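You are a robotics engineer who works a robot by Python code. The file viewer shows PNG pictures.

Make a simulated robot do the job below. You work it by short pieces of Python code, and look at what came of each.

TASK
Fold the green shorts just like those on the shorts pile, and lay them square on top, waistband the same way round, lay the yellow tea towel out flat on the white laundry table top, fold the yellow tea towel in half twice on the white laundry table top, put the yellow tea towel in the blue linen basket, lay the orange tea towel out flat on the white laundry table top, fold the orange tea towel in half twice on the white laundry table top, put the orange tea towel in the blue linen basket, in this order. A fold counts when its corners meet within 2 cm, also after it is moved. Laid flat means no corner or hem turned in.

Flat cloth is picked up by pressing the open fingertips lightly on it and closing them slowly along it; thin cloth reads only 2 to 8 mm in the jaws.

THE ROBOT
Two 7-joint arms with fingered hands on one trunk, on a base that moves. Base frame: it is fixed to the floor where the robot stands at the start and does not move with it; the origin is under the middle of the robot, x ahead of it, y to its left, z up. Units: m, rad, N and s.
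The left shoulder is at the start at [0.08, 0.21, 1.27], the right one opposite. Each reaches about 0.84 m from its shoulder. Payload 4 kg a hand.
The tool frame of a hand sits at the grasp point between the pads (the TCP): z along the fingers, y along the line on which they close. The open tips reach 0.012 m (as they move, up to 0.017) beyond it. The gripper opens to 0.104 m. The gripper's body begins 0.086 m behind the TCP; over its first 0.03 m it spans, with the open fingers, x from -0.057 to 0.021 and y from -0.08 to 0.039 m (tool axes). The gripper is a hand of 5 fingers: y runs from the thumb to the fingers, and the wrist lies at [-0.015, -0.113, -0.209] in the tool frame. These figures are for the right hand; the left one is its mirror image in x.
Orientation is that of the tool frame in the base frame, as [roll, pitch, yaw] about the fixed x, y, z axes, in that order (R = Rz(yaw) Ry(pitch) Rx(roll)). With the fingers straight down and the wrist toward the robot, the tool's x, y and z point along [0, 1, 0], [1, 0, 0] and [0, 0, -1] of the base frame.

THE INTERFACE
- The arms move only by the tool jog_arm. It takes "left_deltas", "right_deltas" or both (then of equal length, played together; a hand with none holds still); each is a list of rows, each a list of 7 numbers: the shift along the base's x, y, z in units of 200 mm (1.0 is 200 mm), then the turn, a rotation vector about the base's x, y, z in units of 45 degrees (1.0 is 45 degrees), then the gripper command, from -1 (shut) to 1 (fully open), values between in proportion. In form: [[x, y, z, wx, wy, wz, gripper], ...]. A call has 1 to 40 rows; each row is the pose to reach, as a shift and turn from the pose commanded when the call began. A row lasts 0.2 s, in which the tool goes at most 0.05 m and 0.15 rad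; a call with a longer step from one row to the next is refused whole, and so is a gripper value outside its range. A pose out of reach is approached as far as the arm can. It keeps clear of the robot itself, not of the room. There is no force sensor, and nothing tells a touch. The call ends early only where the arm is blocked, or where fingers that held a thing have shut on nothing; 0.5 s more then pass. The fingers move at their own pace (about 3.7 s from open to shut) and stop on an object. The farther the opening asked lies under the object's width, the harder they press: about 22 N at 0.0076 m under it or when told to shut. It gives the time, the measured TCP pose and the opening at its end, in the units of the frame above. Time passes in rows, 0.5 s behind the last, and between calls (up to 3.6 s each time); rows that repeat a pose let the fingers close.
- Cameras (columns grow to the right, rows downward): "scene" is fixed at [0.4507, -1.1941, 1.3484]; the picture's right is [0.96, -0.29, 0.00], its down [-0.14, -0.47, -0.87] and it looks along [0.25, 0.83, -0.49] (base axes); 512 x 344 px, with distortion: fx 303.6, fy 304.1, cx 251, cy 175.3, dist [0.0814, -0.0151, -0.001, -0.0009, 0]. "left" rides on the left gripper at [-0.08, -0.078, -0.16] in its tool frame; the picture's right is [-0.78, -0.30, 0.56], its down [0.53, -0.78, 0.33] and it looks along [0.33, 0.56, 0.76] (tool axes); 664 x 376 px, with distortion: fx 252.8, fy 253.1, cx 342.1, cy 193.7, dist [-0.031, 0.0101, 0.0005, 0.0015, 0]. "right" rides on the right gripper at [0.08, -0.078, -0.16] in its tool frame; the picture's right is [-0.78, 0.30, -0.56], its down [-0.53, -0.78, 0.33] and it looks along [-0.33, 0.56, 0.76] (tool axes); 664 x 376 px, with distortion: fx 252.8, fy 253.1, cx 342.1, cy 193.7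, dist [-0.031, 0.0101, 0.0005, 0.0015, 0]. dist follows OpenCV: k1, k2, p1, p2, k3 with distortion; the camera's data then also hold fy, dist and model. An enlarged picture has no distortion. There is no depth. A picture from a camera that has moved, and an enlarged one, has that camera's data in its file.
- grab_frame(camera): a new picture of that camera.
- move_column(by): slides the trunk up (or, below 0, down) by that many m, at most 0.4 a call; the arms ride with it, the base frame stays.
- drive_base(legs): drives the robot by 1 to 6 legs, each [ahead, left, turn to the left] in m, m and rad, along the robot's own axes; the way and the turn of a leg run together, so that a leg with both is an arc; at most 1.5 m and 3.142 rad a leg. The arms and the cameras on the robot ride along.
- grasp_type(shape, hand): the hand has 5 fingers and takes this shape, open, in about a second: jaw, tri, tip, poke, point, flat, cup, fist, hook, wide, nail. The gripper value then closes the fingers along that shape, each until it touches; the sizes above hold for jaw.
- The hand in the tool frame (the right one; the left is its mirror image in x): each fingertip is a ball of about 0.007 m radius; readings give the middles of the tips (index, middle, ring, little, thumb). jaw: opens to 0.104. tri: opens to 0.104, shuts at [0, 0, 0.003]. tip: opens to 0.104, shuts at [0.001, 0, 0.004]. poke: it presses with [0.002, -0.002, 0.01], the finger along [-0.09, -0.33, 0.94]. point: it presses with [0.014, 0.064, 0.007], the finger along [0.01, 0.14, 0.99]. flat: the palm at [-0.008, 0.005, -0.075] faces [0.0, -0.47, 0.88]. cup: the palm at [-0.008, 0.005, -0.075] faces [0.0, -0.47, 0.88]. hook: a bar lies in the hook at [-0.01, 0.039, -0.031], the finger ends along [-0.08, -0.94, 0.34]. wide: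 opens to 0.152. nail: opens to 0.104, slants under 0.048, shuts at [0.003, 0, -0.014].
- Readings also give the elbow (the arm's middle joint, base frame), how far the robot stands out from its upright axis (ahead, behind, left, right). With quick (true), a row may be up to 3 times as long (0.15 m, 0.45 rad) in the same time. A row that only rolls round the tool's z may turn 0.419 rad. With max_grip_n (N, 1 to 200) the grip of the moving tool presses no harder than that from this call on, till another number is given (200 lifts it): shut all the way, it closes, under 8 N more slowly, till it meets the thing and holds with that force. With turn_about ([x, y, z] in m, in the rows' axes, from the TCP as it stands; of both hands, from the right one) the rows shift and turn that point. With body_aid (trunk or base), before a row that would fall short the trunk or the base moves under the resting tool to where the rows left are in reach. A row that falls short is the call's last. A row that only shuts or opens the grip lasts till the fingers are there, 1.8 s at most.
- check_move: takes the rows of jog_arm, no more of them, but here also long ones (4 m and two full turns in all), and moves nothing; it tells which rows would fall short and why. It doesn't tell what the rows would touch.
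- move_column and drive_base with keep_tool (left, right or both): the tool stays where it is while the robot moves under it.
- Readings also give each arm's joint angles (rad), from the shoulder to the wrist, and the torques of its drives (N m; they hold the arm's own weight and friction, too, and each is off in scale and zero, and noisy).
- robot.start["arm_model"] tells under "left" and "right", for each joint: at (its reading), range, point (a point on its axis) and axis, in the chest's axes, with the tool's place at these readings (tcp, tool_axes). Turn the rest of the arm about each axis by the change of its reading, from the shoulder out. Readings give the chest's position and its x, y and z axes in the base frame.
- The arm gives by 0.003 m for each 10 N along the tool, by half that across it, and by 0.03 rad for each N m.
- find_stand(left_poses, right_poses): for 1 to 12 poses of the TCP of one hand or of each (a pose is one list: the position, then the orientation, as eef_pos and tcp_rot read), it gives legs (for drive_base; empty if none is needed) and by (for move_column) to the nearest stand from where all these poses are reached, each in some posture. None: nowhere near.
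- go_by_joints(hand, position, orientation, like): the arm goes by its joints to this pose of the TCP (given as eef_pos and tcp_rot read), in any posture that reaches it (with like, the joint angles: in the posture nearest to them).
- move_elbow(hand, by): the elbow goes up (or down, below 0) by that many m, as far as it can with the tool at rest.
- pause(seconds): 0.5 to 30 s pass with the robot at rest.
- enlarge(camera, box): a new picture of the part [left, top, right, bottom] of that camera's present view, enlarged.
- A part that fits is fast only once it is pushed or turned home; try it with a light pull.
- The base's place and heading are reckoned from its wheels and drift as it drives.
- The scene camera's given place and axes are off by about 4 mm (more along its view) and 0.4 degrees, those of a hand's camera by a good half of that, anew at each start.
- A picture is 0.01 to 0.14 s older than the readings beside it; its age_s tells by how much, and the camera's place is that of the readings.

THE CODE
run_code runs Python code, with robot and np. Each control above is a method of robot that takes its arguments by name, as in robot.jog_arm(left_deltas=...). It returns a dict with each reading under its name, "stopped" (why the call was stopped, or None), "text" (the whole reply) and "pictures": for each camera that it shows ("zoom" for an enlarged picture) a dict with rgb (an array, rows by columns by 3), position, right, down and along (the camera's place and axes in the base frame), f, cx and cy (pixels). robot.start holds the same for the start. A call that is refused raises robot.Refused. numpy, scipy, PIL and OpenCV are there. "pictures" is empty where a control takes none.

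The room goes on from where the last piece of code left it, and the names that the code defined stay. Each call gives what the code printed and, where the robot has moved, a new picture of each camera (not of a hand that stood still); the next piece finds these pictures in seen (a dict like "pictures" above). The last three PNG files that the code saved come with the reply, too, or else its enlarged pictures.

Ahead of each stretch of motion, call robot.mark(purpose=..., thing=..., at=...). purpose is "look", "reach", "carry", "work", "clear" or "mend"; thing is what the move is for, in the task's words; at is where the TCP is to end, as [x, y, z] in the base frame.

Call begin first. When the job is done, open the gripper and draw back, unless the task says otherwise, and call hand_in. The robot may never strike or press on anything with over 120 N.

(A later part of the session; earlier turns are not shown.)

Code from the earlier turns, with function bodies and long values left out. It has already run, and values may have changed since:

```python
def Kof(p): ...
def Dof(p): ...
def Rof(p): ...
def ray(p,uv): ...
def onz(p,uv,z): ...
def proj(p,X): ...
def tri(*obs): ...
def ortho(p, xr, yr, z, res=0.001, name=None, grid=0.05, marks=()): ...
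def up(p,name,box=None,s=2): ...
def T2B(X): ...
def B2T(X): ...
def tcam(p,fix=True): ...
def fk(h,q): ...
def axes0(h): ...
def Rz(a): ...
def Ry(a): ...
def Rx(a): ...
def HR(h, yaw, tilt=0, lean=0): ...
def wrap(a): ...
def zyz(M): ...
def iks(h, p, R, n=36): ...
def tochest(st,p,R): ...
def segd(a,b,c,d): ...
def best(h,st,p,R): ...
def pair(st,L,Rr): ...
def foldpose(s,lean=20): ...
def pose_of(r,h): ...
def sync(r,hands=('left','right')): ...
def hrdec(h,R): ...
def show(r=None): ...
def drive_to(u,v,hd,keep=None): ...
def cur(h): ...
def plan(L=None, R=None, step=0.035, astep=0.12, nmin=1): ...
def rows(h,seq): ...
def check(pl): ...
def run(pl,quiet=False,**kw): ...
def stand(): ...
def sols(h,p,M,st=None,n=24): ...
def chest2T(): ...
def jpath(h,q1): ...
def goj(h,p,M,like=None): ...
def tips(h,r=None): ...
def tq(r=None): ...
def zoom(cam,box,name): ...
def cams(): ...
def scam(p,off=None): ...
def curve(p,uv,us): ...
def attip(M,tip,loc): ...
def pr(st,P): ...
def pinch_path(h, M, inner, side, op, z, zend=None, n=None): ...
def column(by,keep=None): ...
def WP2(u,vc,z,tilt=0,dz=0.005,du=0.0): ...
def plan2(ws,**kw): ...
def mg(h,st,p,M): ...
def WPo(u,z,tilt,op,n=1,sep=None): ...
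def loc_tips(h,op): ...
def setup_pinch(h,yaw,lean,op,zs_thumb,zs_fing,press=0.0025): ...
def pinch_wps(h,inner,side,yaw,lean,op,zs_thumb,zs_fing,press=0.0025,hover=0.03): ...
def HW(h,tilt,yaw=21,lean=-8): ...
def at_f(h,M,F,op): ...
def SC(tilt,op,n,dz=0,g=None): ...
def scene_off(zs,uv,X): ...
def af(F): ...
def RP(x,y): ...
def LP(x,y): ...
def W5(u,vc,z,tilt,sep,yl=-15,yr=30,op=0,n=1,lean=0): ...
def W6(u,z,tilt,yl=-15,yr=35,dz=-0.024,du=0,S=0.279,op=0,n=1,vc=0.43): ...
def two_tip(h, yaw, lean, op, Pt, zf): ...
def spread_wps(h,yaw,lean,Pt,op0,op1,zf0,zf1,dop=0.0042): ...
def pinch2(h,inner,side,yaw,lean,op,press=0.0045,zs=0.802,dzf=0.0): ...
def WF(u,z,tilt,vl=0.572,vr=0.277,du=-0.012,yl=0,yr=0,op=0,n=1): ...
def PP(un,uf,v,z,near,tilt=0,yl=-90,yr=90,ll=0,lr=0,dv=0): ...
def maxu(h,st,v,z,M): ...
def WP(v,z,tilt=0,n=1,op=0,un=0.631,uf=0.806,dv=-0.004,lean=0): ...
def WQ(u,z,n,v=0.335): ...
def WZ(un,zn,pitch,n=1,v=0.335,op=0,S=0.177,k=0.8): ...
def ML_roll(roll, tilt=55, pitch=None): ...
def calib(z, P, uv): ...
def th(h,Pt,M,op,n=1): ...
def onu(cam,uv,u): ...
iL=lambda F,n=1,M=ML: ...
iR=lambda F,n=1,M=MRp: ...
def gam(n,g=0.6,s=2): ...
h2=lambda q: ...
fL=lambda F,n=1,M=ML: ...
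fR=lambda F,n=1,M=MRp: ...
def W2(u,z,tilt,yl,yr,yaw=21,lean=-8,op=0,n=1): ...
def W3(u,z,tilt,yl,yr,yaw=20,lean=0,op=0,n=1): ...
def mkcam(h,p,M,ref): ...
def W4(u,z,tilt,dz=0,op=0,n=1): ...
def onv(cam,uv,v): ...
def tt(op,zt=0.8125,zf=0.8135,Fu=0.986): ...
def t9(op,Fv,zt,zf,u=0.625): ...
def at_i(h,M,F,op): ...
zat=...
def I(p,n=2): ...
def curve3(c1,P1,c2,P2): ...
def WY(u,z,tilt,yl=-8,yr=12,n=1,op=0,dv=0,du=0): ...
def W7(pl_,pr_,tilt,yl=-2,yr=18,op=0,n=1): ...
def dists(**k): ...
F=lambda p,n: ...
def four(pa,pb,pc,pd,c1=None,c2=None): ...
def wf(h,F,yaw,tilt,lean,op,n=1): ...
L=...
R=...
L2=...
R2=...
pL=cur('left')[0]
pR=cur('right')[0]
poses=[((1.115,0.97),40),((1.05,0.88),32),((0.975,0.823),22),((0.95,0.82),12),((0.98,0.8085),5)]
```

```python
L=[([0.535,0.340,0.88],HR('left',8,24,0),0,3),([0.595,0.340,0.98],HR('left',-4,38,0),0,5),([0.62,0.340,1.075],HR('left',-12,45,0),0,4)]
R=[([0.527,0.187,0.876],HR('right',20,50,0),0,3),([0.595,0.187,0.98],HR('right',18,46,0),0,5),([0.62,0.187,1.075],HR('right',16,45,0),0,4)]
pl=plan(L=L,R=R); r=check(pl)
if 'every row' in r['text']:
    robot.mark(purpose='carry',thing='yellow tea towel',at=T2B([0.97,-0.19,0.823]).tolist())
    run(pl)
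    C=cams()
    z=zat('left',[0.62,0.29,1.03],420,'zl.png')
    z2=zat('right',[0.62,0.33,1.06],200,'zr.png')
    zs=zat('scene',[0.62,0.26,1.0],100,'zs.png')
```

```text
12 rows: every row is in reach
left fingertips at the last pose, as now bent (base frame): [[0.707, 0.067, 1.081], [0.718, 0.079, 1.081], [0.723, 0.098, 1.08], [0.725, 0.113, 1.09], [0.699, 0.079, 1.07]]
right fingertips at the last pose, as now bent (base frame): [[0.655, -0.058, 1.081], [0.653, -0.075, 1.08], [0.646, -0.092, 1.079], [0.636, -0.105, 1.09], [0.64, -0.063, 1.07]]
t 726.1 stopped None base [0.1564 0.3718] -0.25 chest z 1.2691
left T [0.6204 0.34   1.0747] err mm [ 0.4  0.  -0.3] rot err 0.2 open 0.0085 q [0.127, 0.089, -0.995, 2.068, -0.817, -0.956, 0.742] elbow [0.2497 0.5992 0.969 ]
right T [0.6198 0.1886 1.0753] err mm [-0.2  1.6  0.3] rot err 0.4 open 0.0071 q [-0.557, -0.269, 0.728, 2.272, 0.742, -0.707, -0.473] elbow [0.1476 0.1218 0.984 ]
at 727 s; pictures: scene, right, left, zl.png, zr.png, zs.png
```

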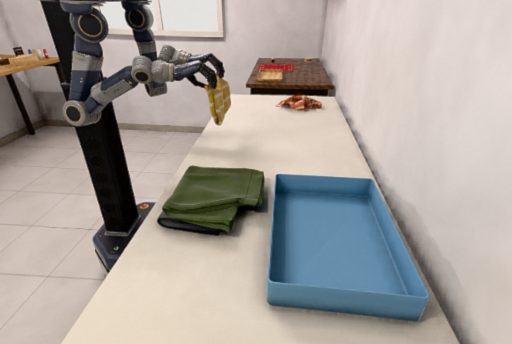

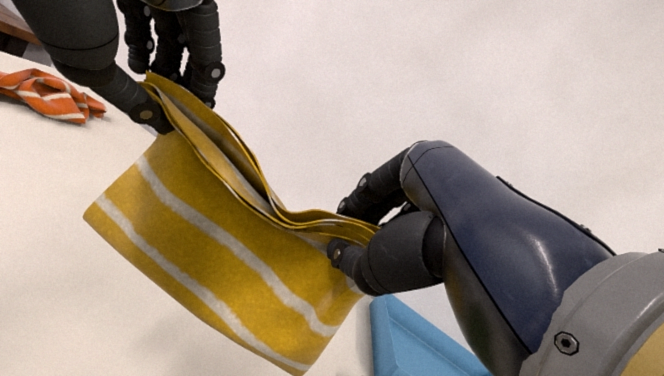

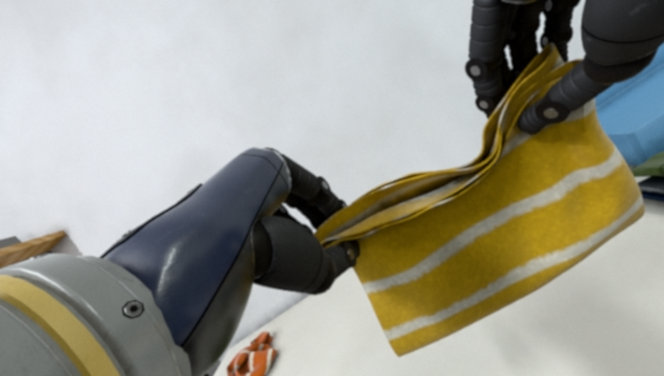

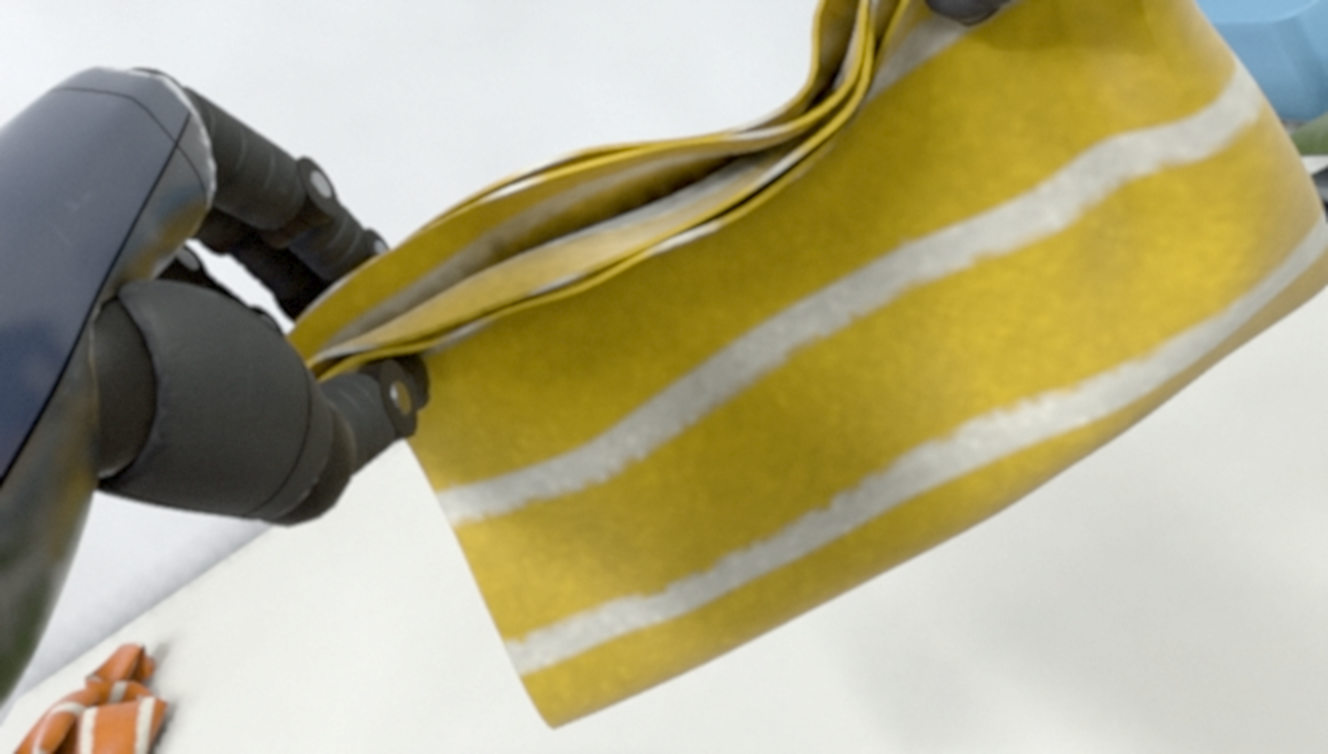

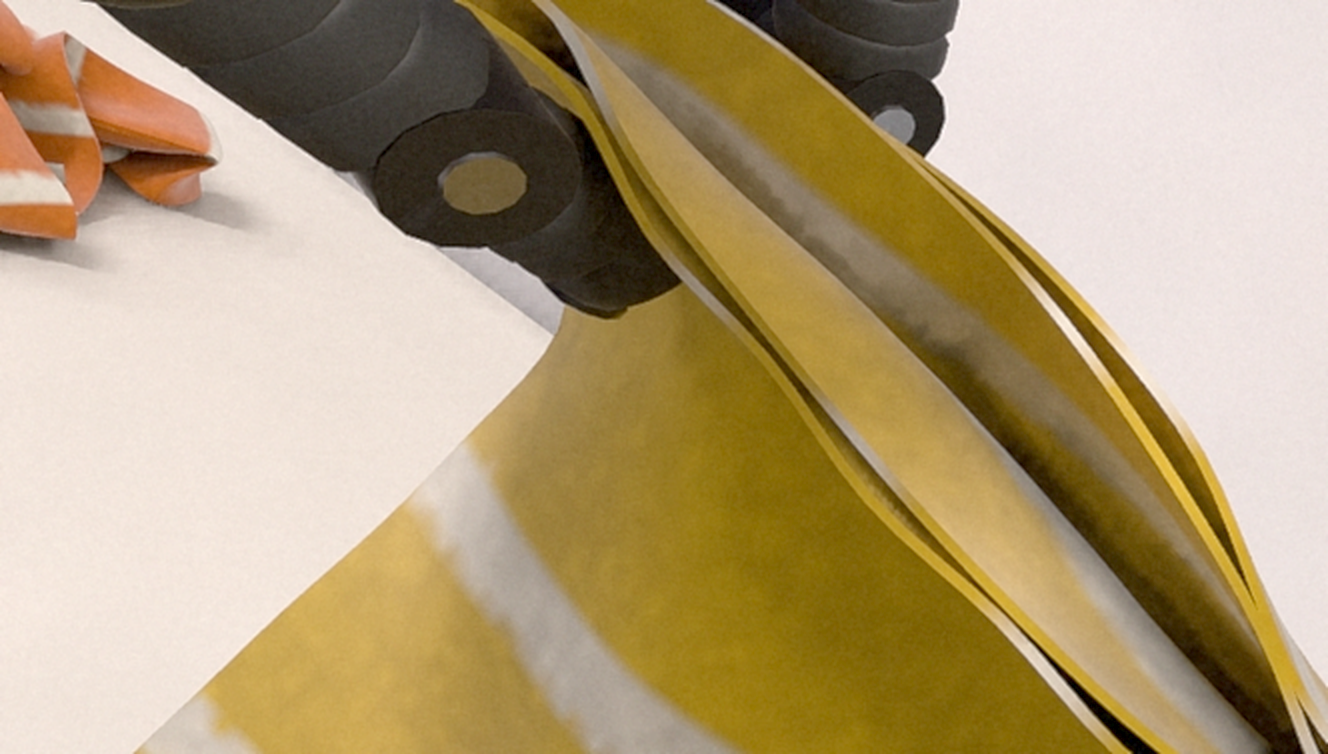

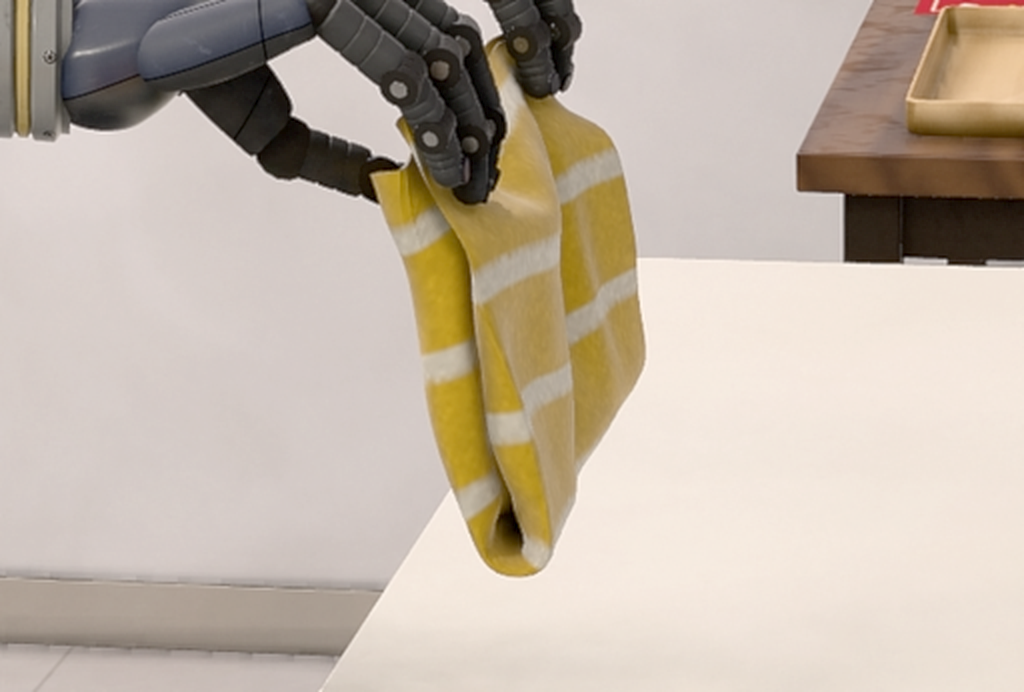

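```python
drive_to(0.34,-0.235,-2)
C=cams()
print(cur('left')[0],cur('right')[0])
ortho(C['left'],(0.8,1.22),(-0.56,-0.02),0.88,0.0007,'o1.png',0.05)
ortho(C['scene'],(0.8,1.22),(-0.56,-0.02),0.88,0.0007,'o2.png',0.05)
ortho(C['right'],(0.8,1.22),(-0.56,-0.02),0.88,0.0007,'o3.png',0.05)
```

```text
t 730.9 stopped None base [ 0.342  -0.2426] -1.97 chest z 1.2691
left T [ 0.8054 -0.2939  1.0748] err mm [0. 0. 0.] rot err 0.0 open 0.0085 q [0.126, 0.089, -0.997, 2.07, -0.817, -0.958, 0.742] elbow [ 0.4436 -0.023   0.969 ]
right T [ 0.8006 -0.4452  1.0749] err mm [0. 0. 0.] rot err 0.0 open 0.0071 q [-0.557, -0.269, 0.728, 2.272, 0.742, -0.707, -0.473] elbow [ 0.3266 -0.4958  0.984 ]
[ 0.8054 -0.2939  1.0748] [ 0.8006 -0.4452  1.0749]
at 731 s; pictures: scene, right, left, o1.png, o2.png, o3.png
```

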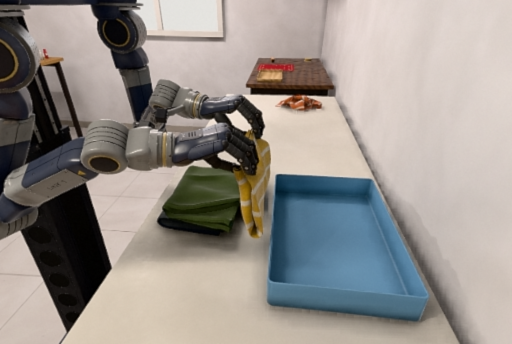

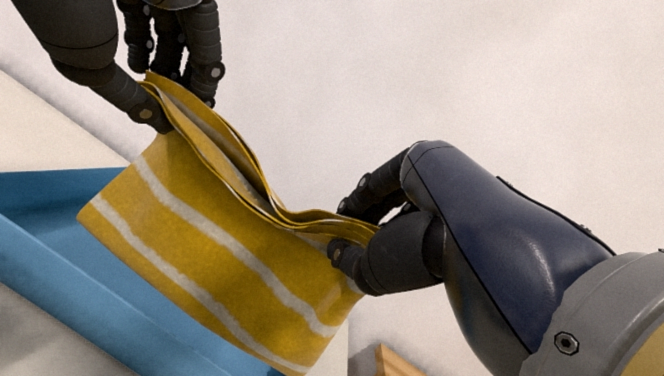

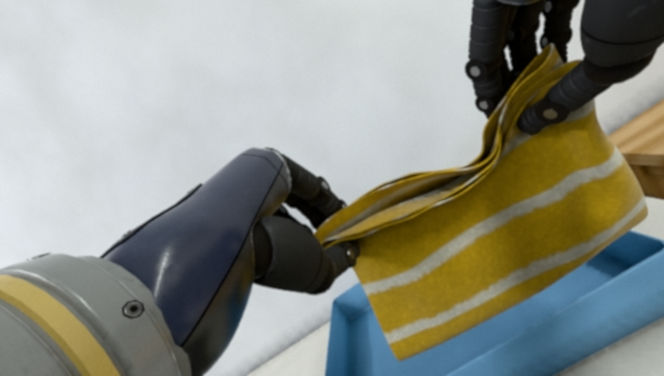

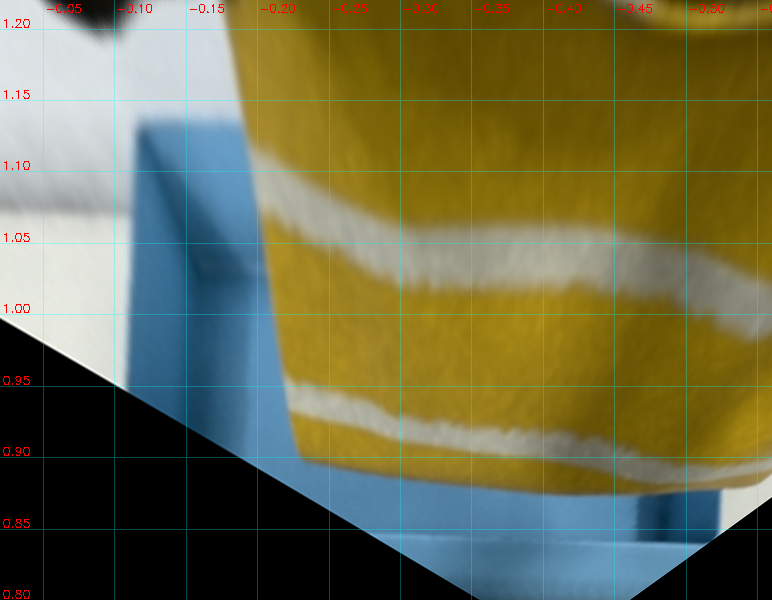

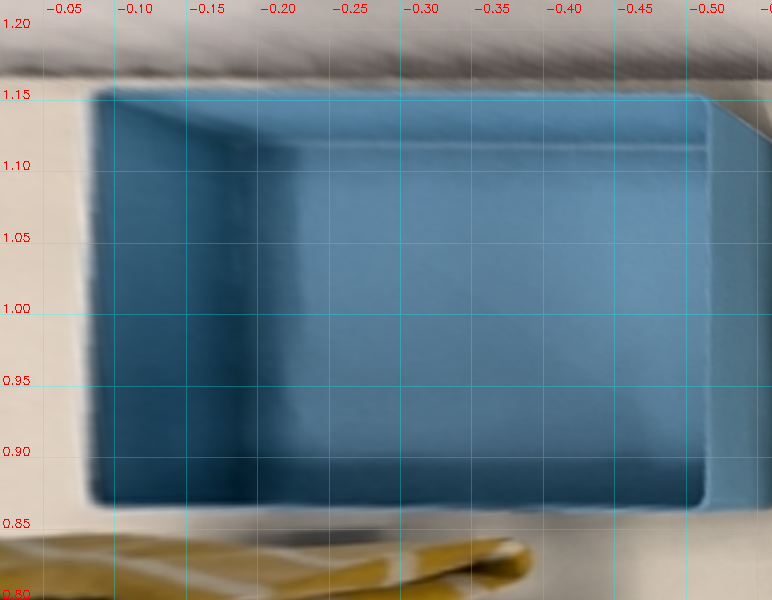

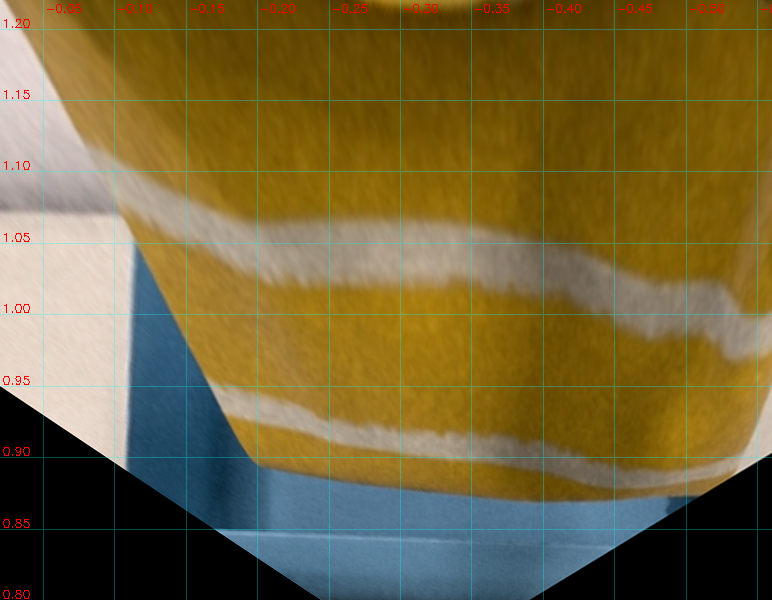

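```python
vl,vr=-0.186,-0.342
def WB(u,zz,tilt,n,dv=0): return (([u,vl,zz],HR('left',-14,tilt,0),0,n),([u-0.003,vr-dv,zz],HR('right',12,tilt,0),0,n))
W=[WB(1.03,1.06,44,7,-0.002),WB(1.088,1.01,42,4,-0.001),WB(1.095,0.965,40,4),WB(1.075,0.935,38,3),WB(1.035,0.895,34,4),WB(0.997,0.852,29,4),WB(0.982,0.826,26,3,0.001)]
L=[w[0] for w in W]; R=[w[1] for w in W]
pl=plan(L=L,R=R); r=check(pl)
if 'every row' in r['text']:
    robot.mark(purpose='carry',thing='yellow tea towel',at=T2B(L[-1][0]).tolist())
    run(plan(L=L[:5],R=R[:5]))
    C=cams()
    zs=zat('scene',[1.03,-0.27,0.86],170,'zs.png')
```

```text
30 rows: every row is in reach
left fingertips at the last pose, as now bent (base frame): [[0.842, -0.559, 0.828], [0.851, -0.545, 0.828], [0.857, -0.528, 0.829], [0.862, -0.514, 0.841], [0.832, -0.545, 0.823]]
right fingertips at the last pose, as now bent (base frame): [[0.785, -0.687, 0.828], [0.781, -0.703, 0.828], [0.773, -0.719, 0.829], [0.766, -0.732, 0.841], [0.767, -0.69, 0.822]]
t 736.9 stopped None base [ 0.342  -0.2427] -1.97 chest z 1.2693
left T [ 1.0345 -0.1848  0.895 ] err mm [-0.5  1.2  0. ] rot err 0.4 open 0.0085 q [0.297, 0.518, -0.764, 1.126, -0.187, -0.318, 0.571] elbow [0.5574 0.0079 1.002 ]
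right T [ 1.0312 -0.3418  0.8962] err mm [-0.8  0.2  1.2] rot err 0.1 open 0.0071 q [-0.497, 0.497, 0.527, 1.101, 0.347, -0.365, -0.628] elbow [ 0.5248 -0.3942  0.997 ]
at 737 s; pictures: scene, right, left, zs.png
```

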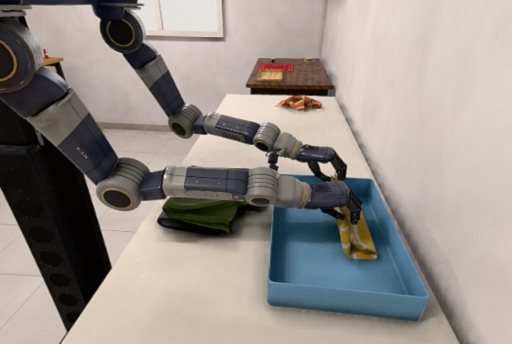

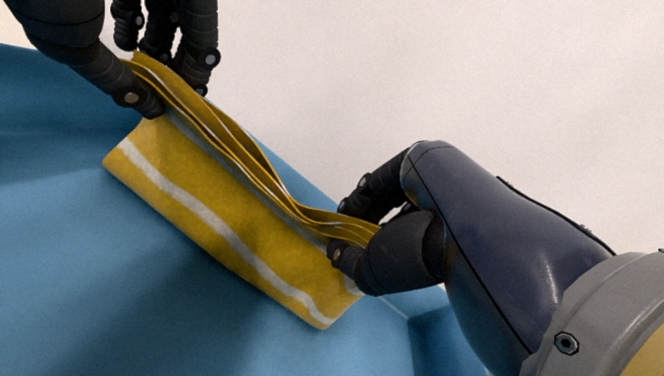

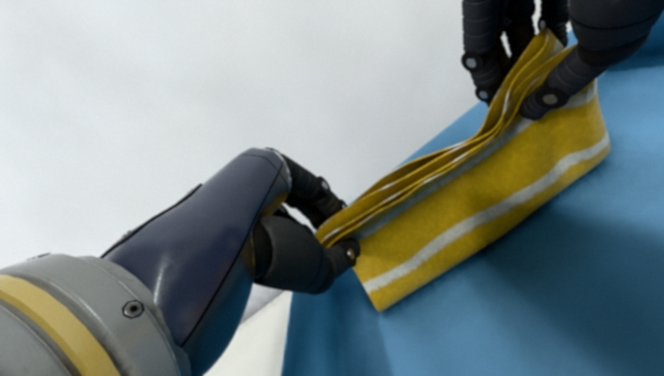

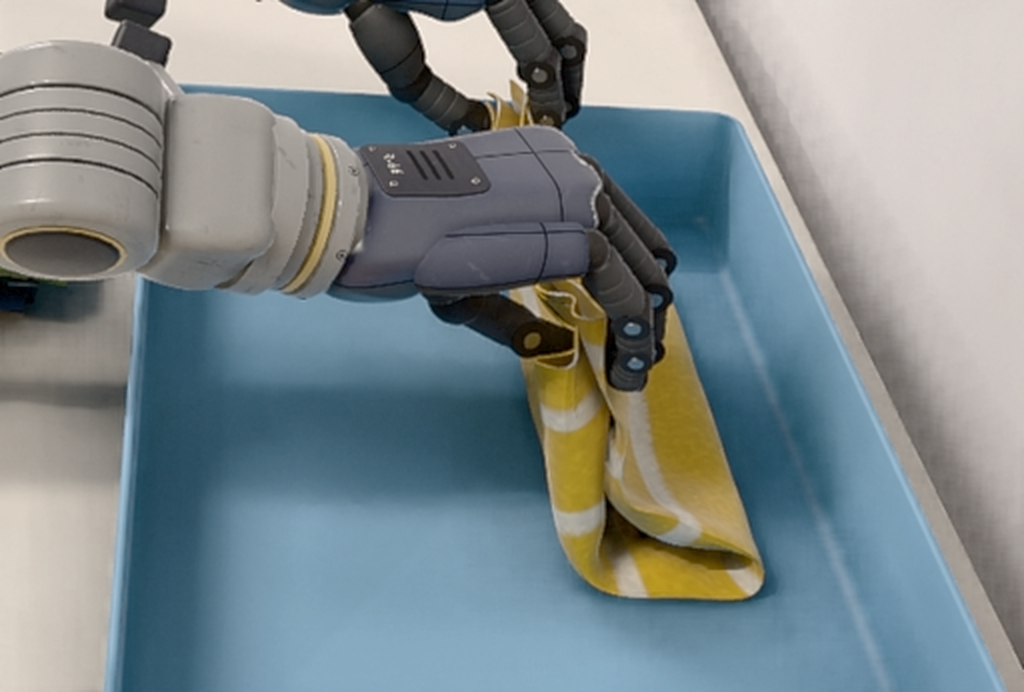

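```python
run(plan(L=L[5:],R=R[5:]))
C=cams()
zs=zat('scene',[1.0,-0.29,0.84],150,'zs.png')
z=zat('left',[0.975,-0.34,0.825],170,'zl.png')
z2=zat('right',[0.975,-0.19,0.825],170,'zr.png')
```

```text
t 738.9 stopped None base [ 0.342  -0.2427] -1.97 chest z 1.2689
left T [ 0.9804 -0.1852  0.8277] err mm [-1.6  0.8  1.7] rot err 0.1 open 0.0085 q [0.346, 0.394, -0.812, 1.155, -0.168, -0.377, 0.504] elbow [0.5221 0.0042 0.987 ]
right T [ 0.9783 -0.3426  0.8277] err mm [-0.7  0.4  1.7] rot err 0.1 open 0.0071 q [-0.618, 0.386, 0.635, 1.127, 0.241, -0.394, -0.529] elbow [ 0.4901 -0.3966  0.985 ]
at 739 s; pictures: scene, right, left, zs.png, zl.png, zr.png
```

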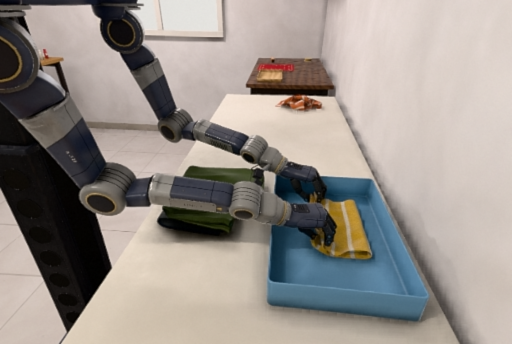

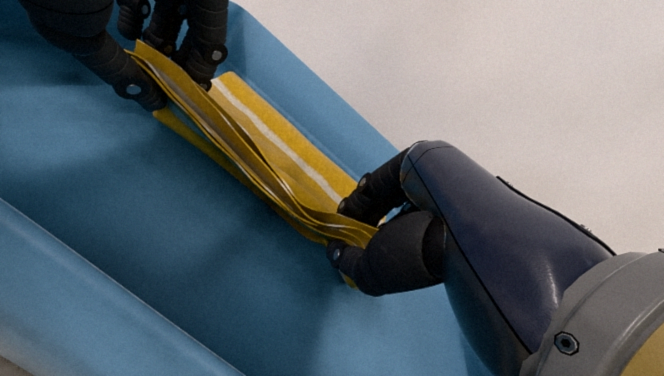

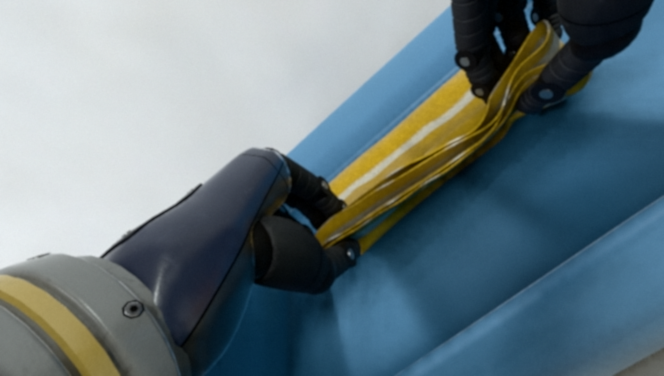

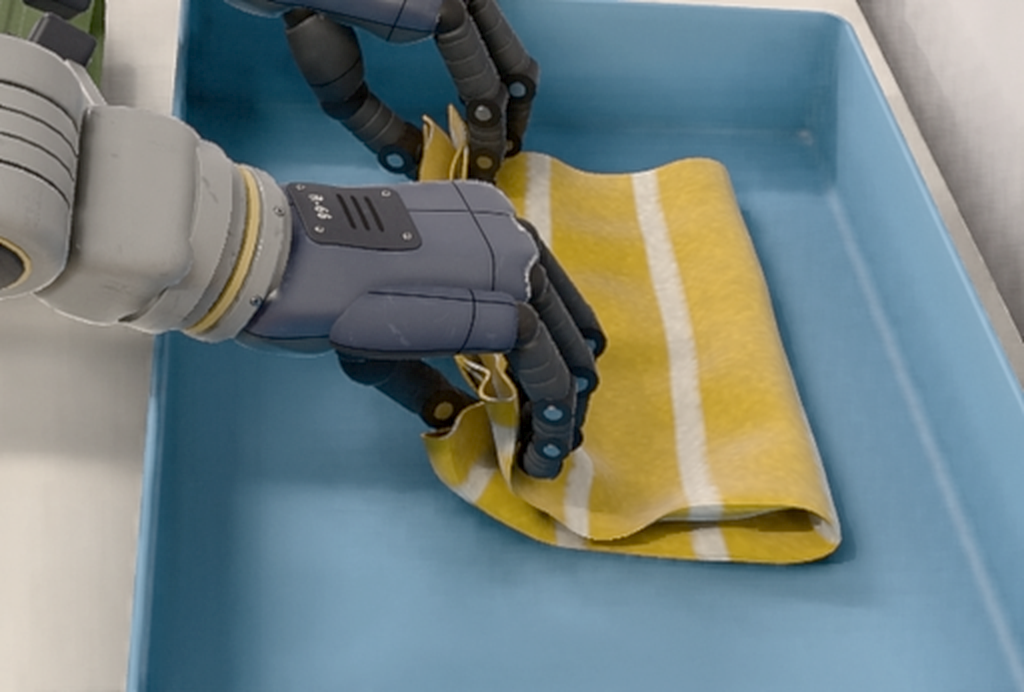

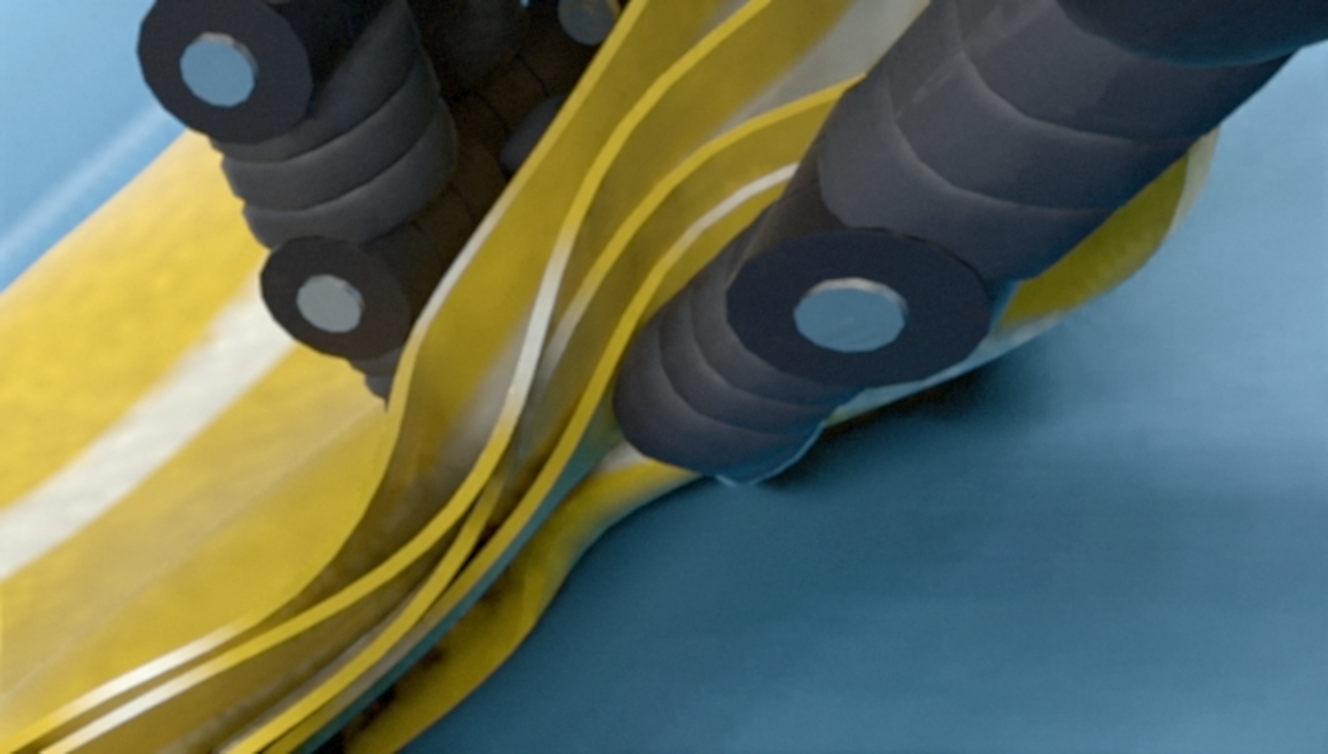

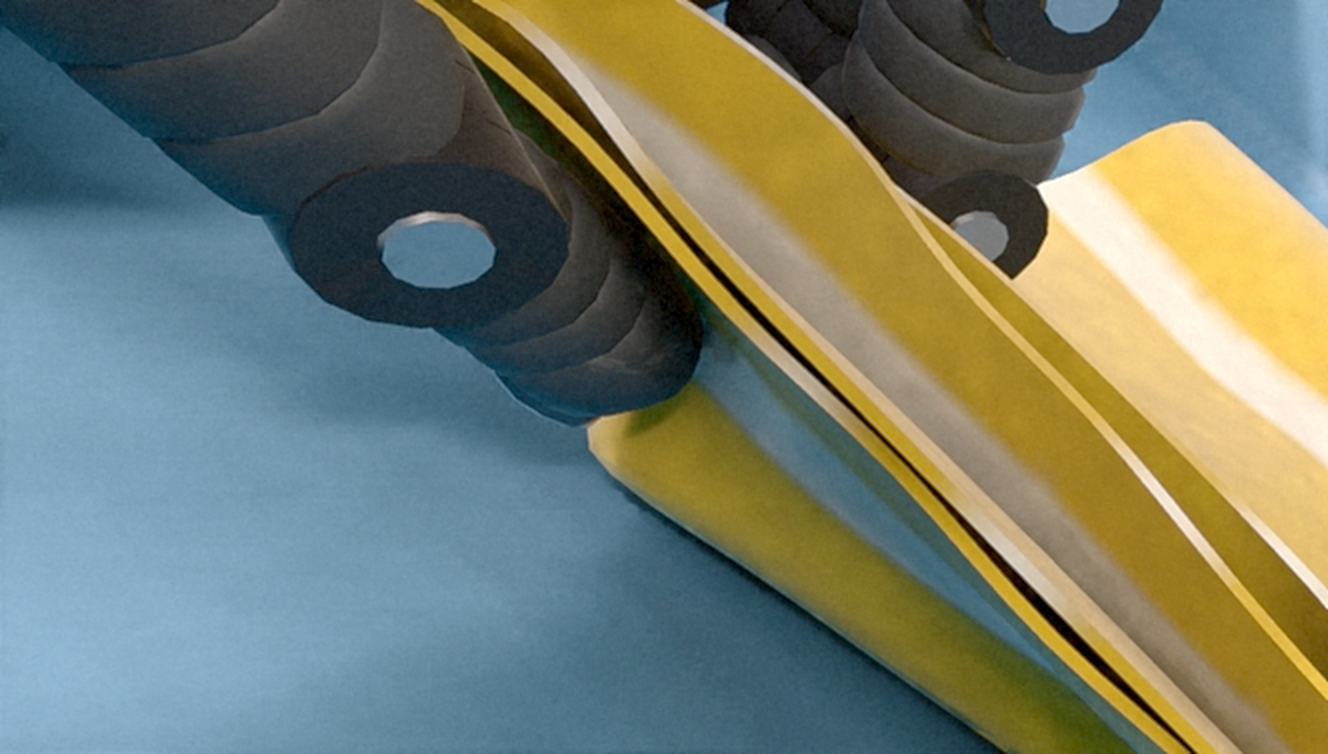

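```python
W=[(([0.966,vl,0.826],HR('left',-14,23,0),0,2),([0.968,vr-0.002,0.826],HR('right',12,23,0),0,2))]
robot.mark(purpose='carry',thing='yellow tea towel',at=T2B(W[0][0][0]).tolist())
run(plan(L=[W[0][0]],R=[W[0][1]]),quiet=True)
L=[th('left',[0.942,vl+0.005,0.820],HR('left',-14,16,0),0.018,4),th('left',[0.912,vl+0.012,0.821],HR('left',-14,8,0),0.043,5),th('left',[0.91,vl+0.005,0.865],HR('left',-14,0,0),0.05,3)]
R=[th('right',[0.944,vr-0.006,0.820],HR('right',12,16,0),0.018,4),th('right',[0.912,vr-0.012,0.821],HR('right',12,8,0),0.043,5),th('right',[0.91,vr-0.012,0.865],HR('right',12,0,0),0.05,3)]
pl=plan(L=L,R=R); r=check(pl)
if 'every row' in r['text']:
    robot.mark(purpose='clear',thing='yellow tea towel',at=T2B(L[-1][0]).tolist())
    run(pl)
    C=cams()
    zs=zat('scene',[1.0,-0.29,0.84],150,'zs.png')
    z=zat('left',[0.945,-0.165,0.815],130,'zl.png')
    z2=zat('right',[0.945,-0.165,0.815],110,'zr.png')
```

```text
12 rows: every row is in reach
left fingertips at the last pose, as now bent (base frame): [[0.803, -0.546, 0.864], [0.812, -0.532, 0.865], [0.818, -0.515, 0.868], [0.828, -0.505, 0.88], [0.791, -0.532, 0.867]]
right fingertips at the last pose, as now bent (base frame): [[0.748, -0.676, 0.865], [0.745, -0.693, 0.866], [0.738, -0.709, 0.868], [0.736, -0.723, 0.881], [0.73, -0.679, 0.867]]
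t 742.5 stopped None base [ 0.342  -0.2427] -1.97 chest z 1.2691
left T [ 0.9404 -0.1882  0.8692] err mm [-1.1  0.6  1.3] rot err 0.5 open 0.049 q [0.309, 0.634, -0.873, 1.288, 0.264, -1.094, 0.361] elbow [0.5864 0.0189 1.02  ]
right T [ 0.9414 -0.3472  0.8693] err mm [-0.4  0.1  1.4] rot err 0.3 open 0.0492 q [-0.628, 0.602, 0.674, 1.253, -0.197, -1.108, -0.286] elbow [ 0.5378 -0.3628  1.013 ]
at 743 s; pictures: scene, right, left, zs.png, zl.png, zr.png
```

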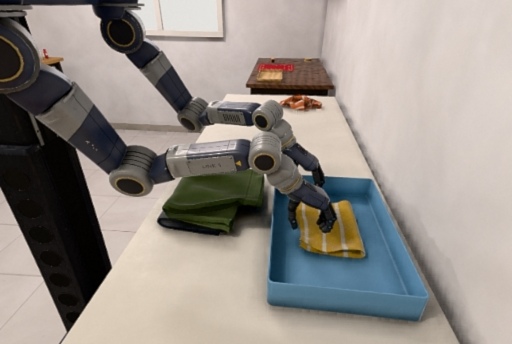

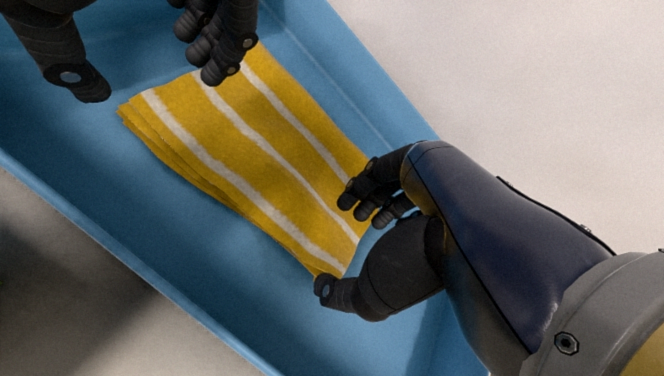

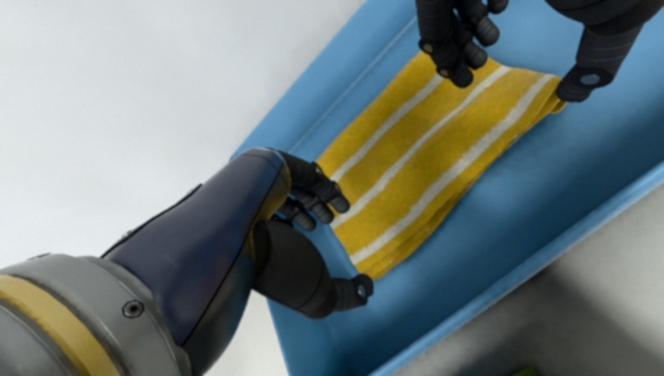

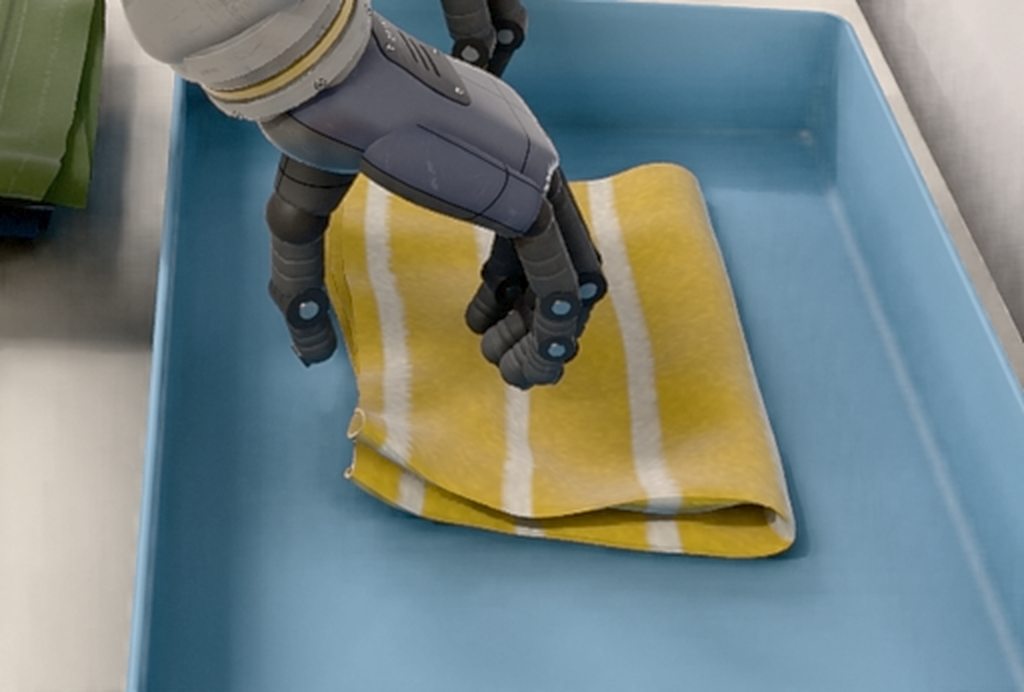

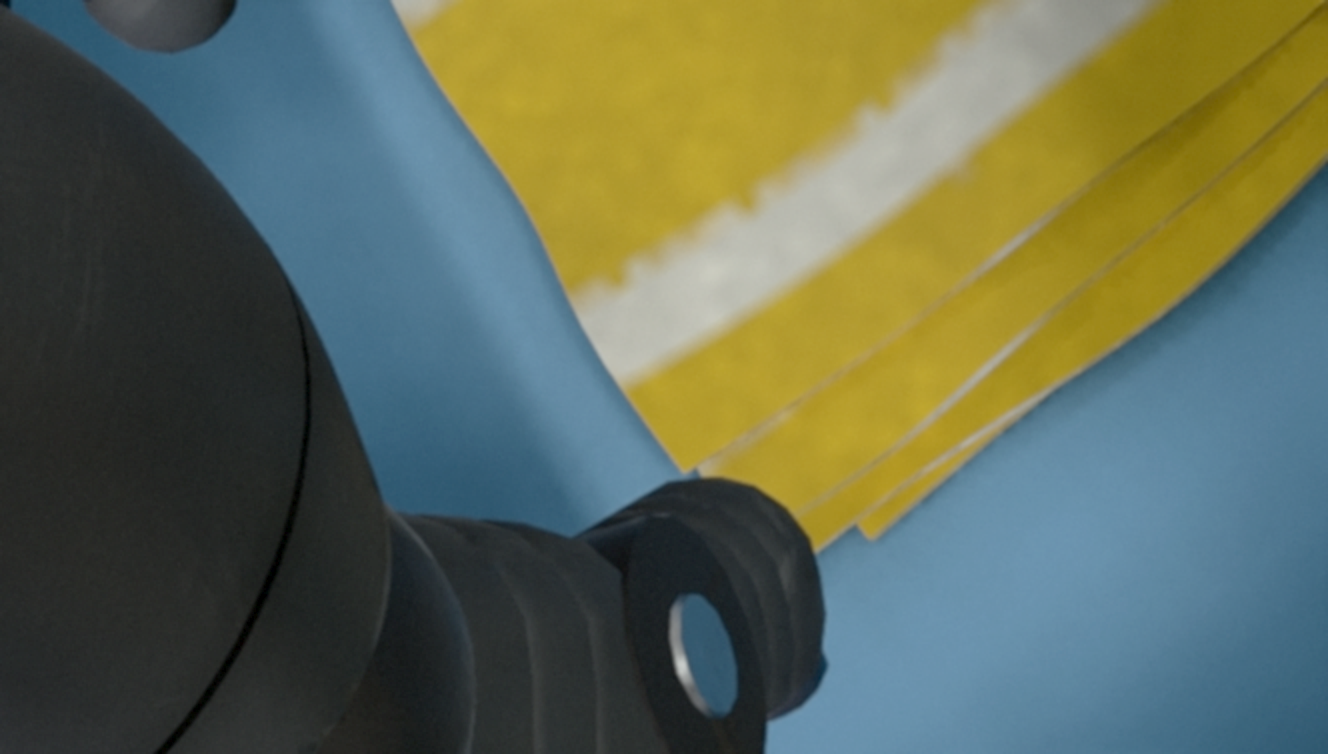

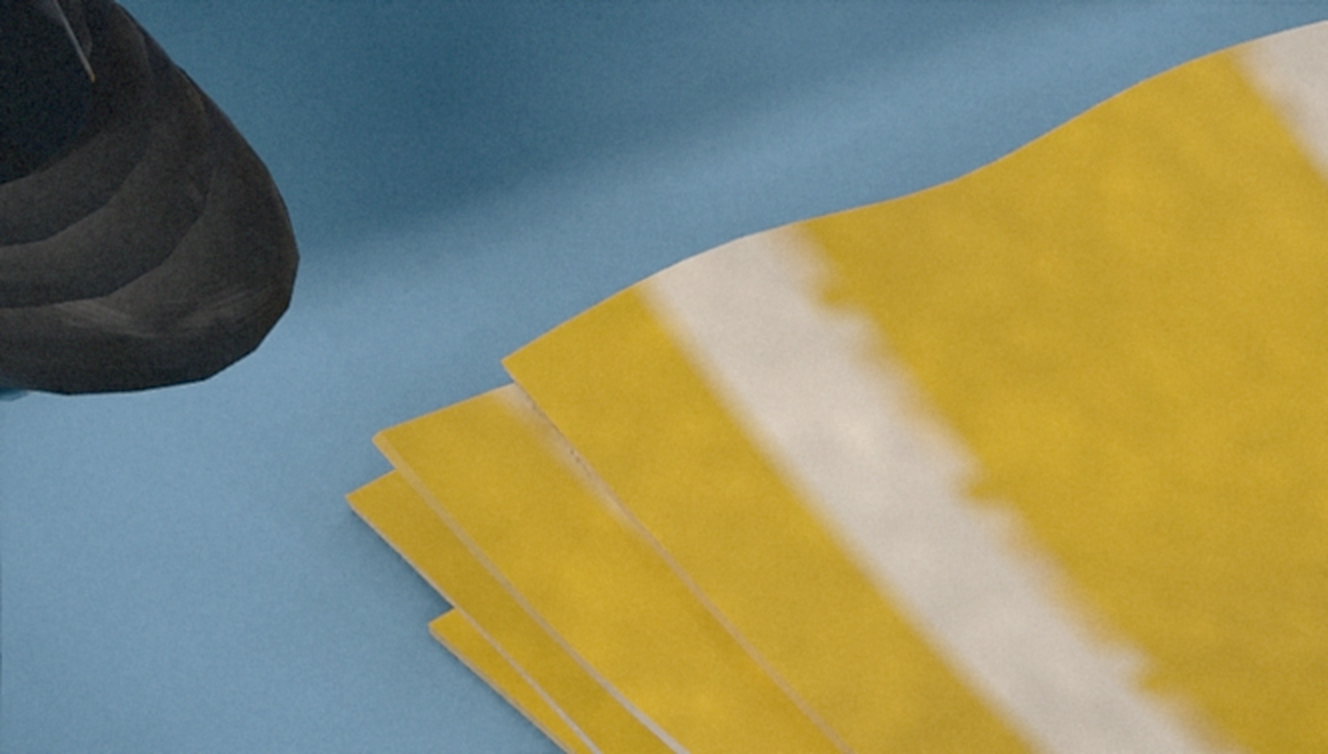

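```python
o=four(None,((429,625),(872,540)),((502,361),(686,473)),None)
print('A',onz(z2,h2((346,497)),o['B'][2]+0.001),'D',onz(z2,h2((374,438)),o['C'][2]-0.002))
zt=zat('right',[0.945,-0.37,0.82],110,'zr.png')
zt2=zat('left',[0.945,-0.37,0.82],90,'zl.png')
zs=zat('scene',[0.95,-0.365,0.82],45,'zs.png')
```

```text
B [ 0.9199 -0.1749  0.8196] 0.0003
C [ 0.9324 -0.1667  0.8273] 0.0005
{'BC': (1.68, 1.5)}
A [ 0.9226 -0.1665  0.8206] D [ 0.9248 -0.1666  0.8253]
at 743 s; pictures: zr.png, zl.png, zs.png
```

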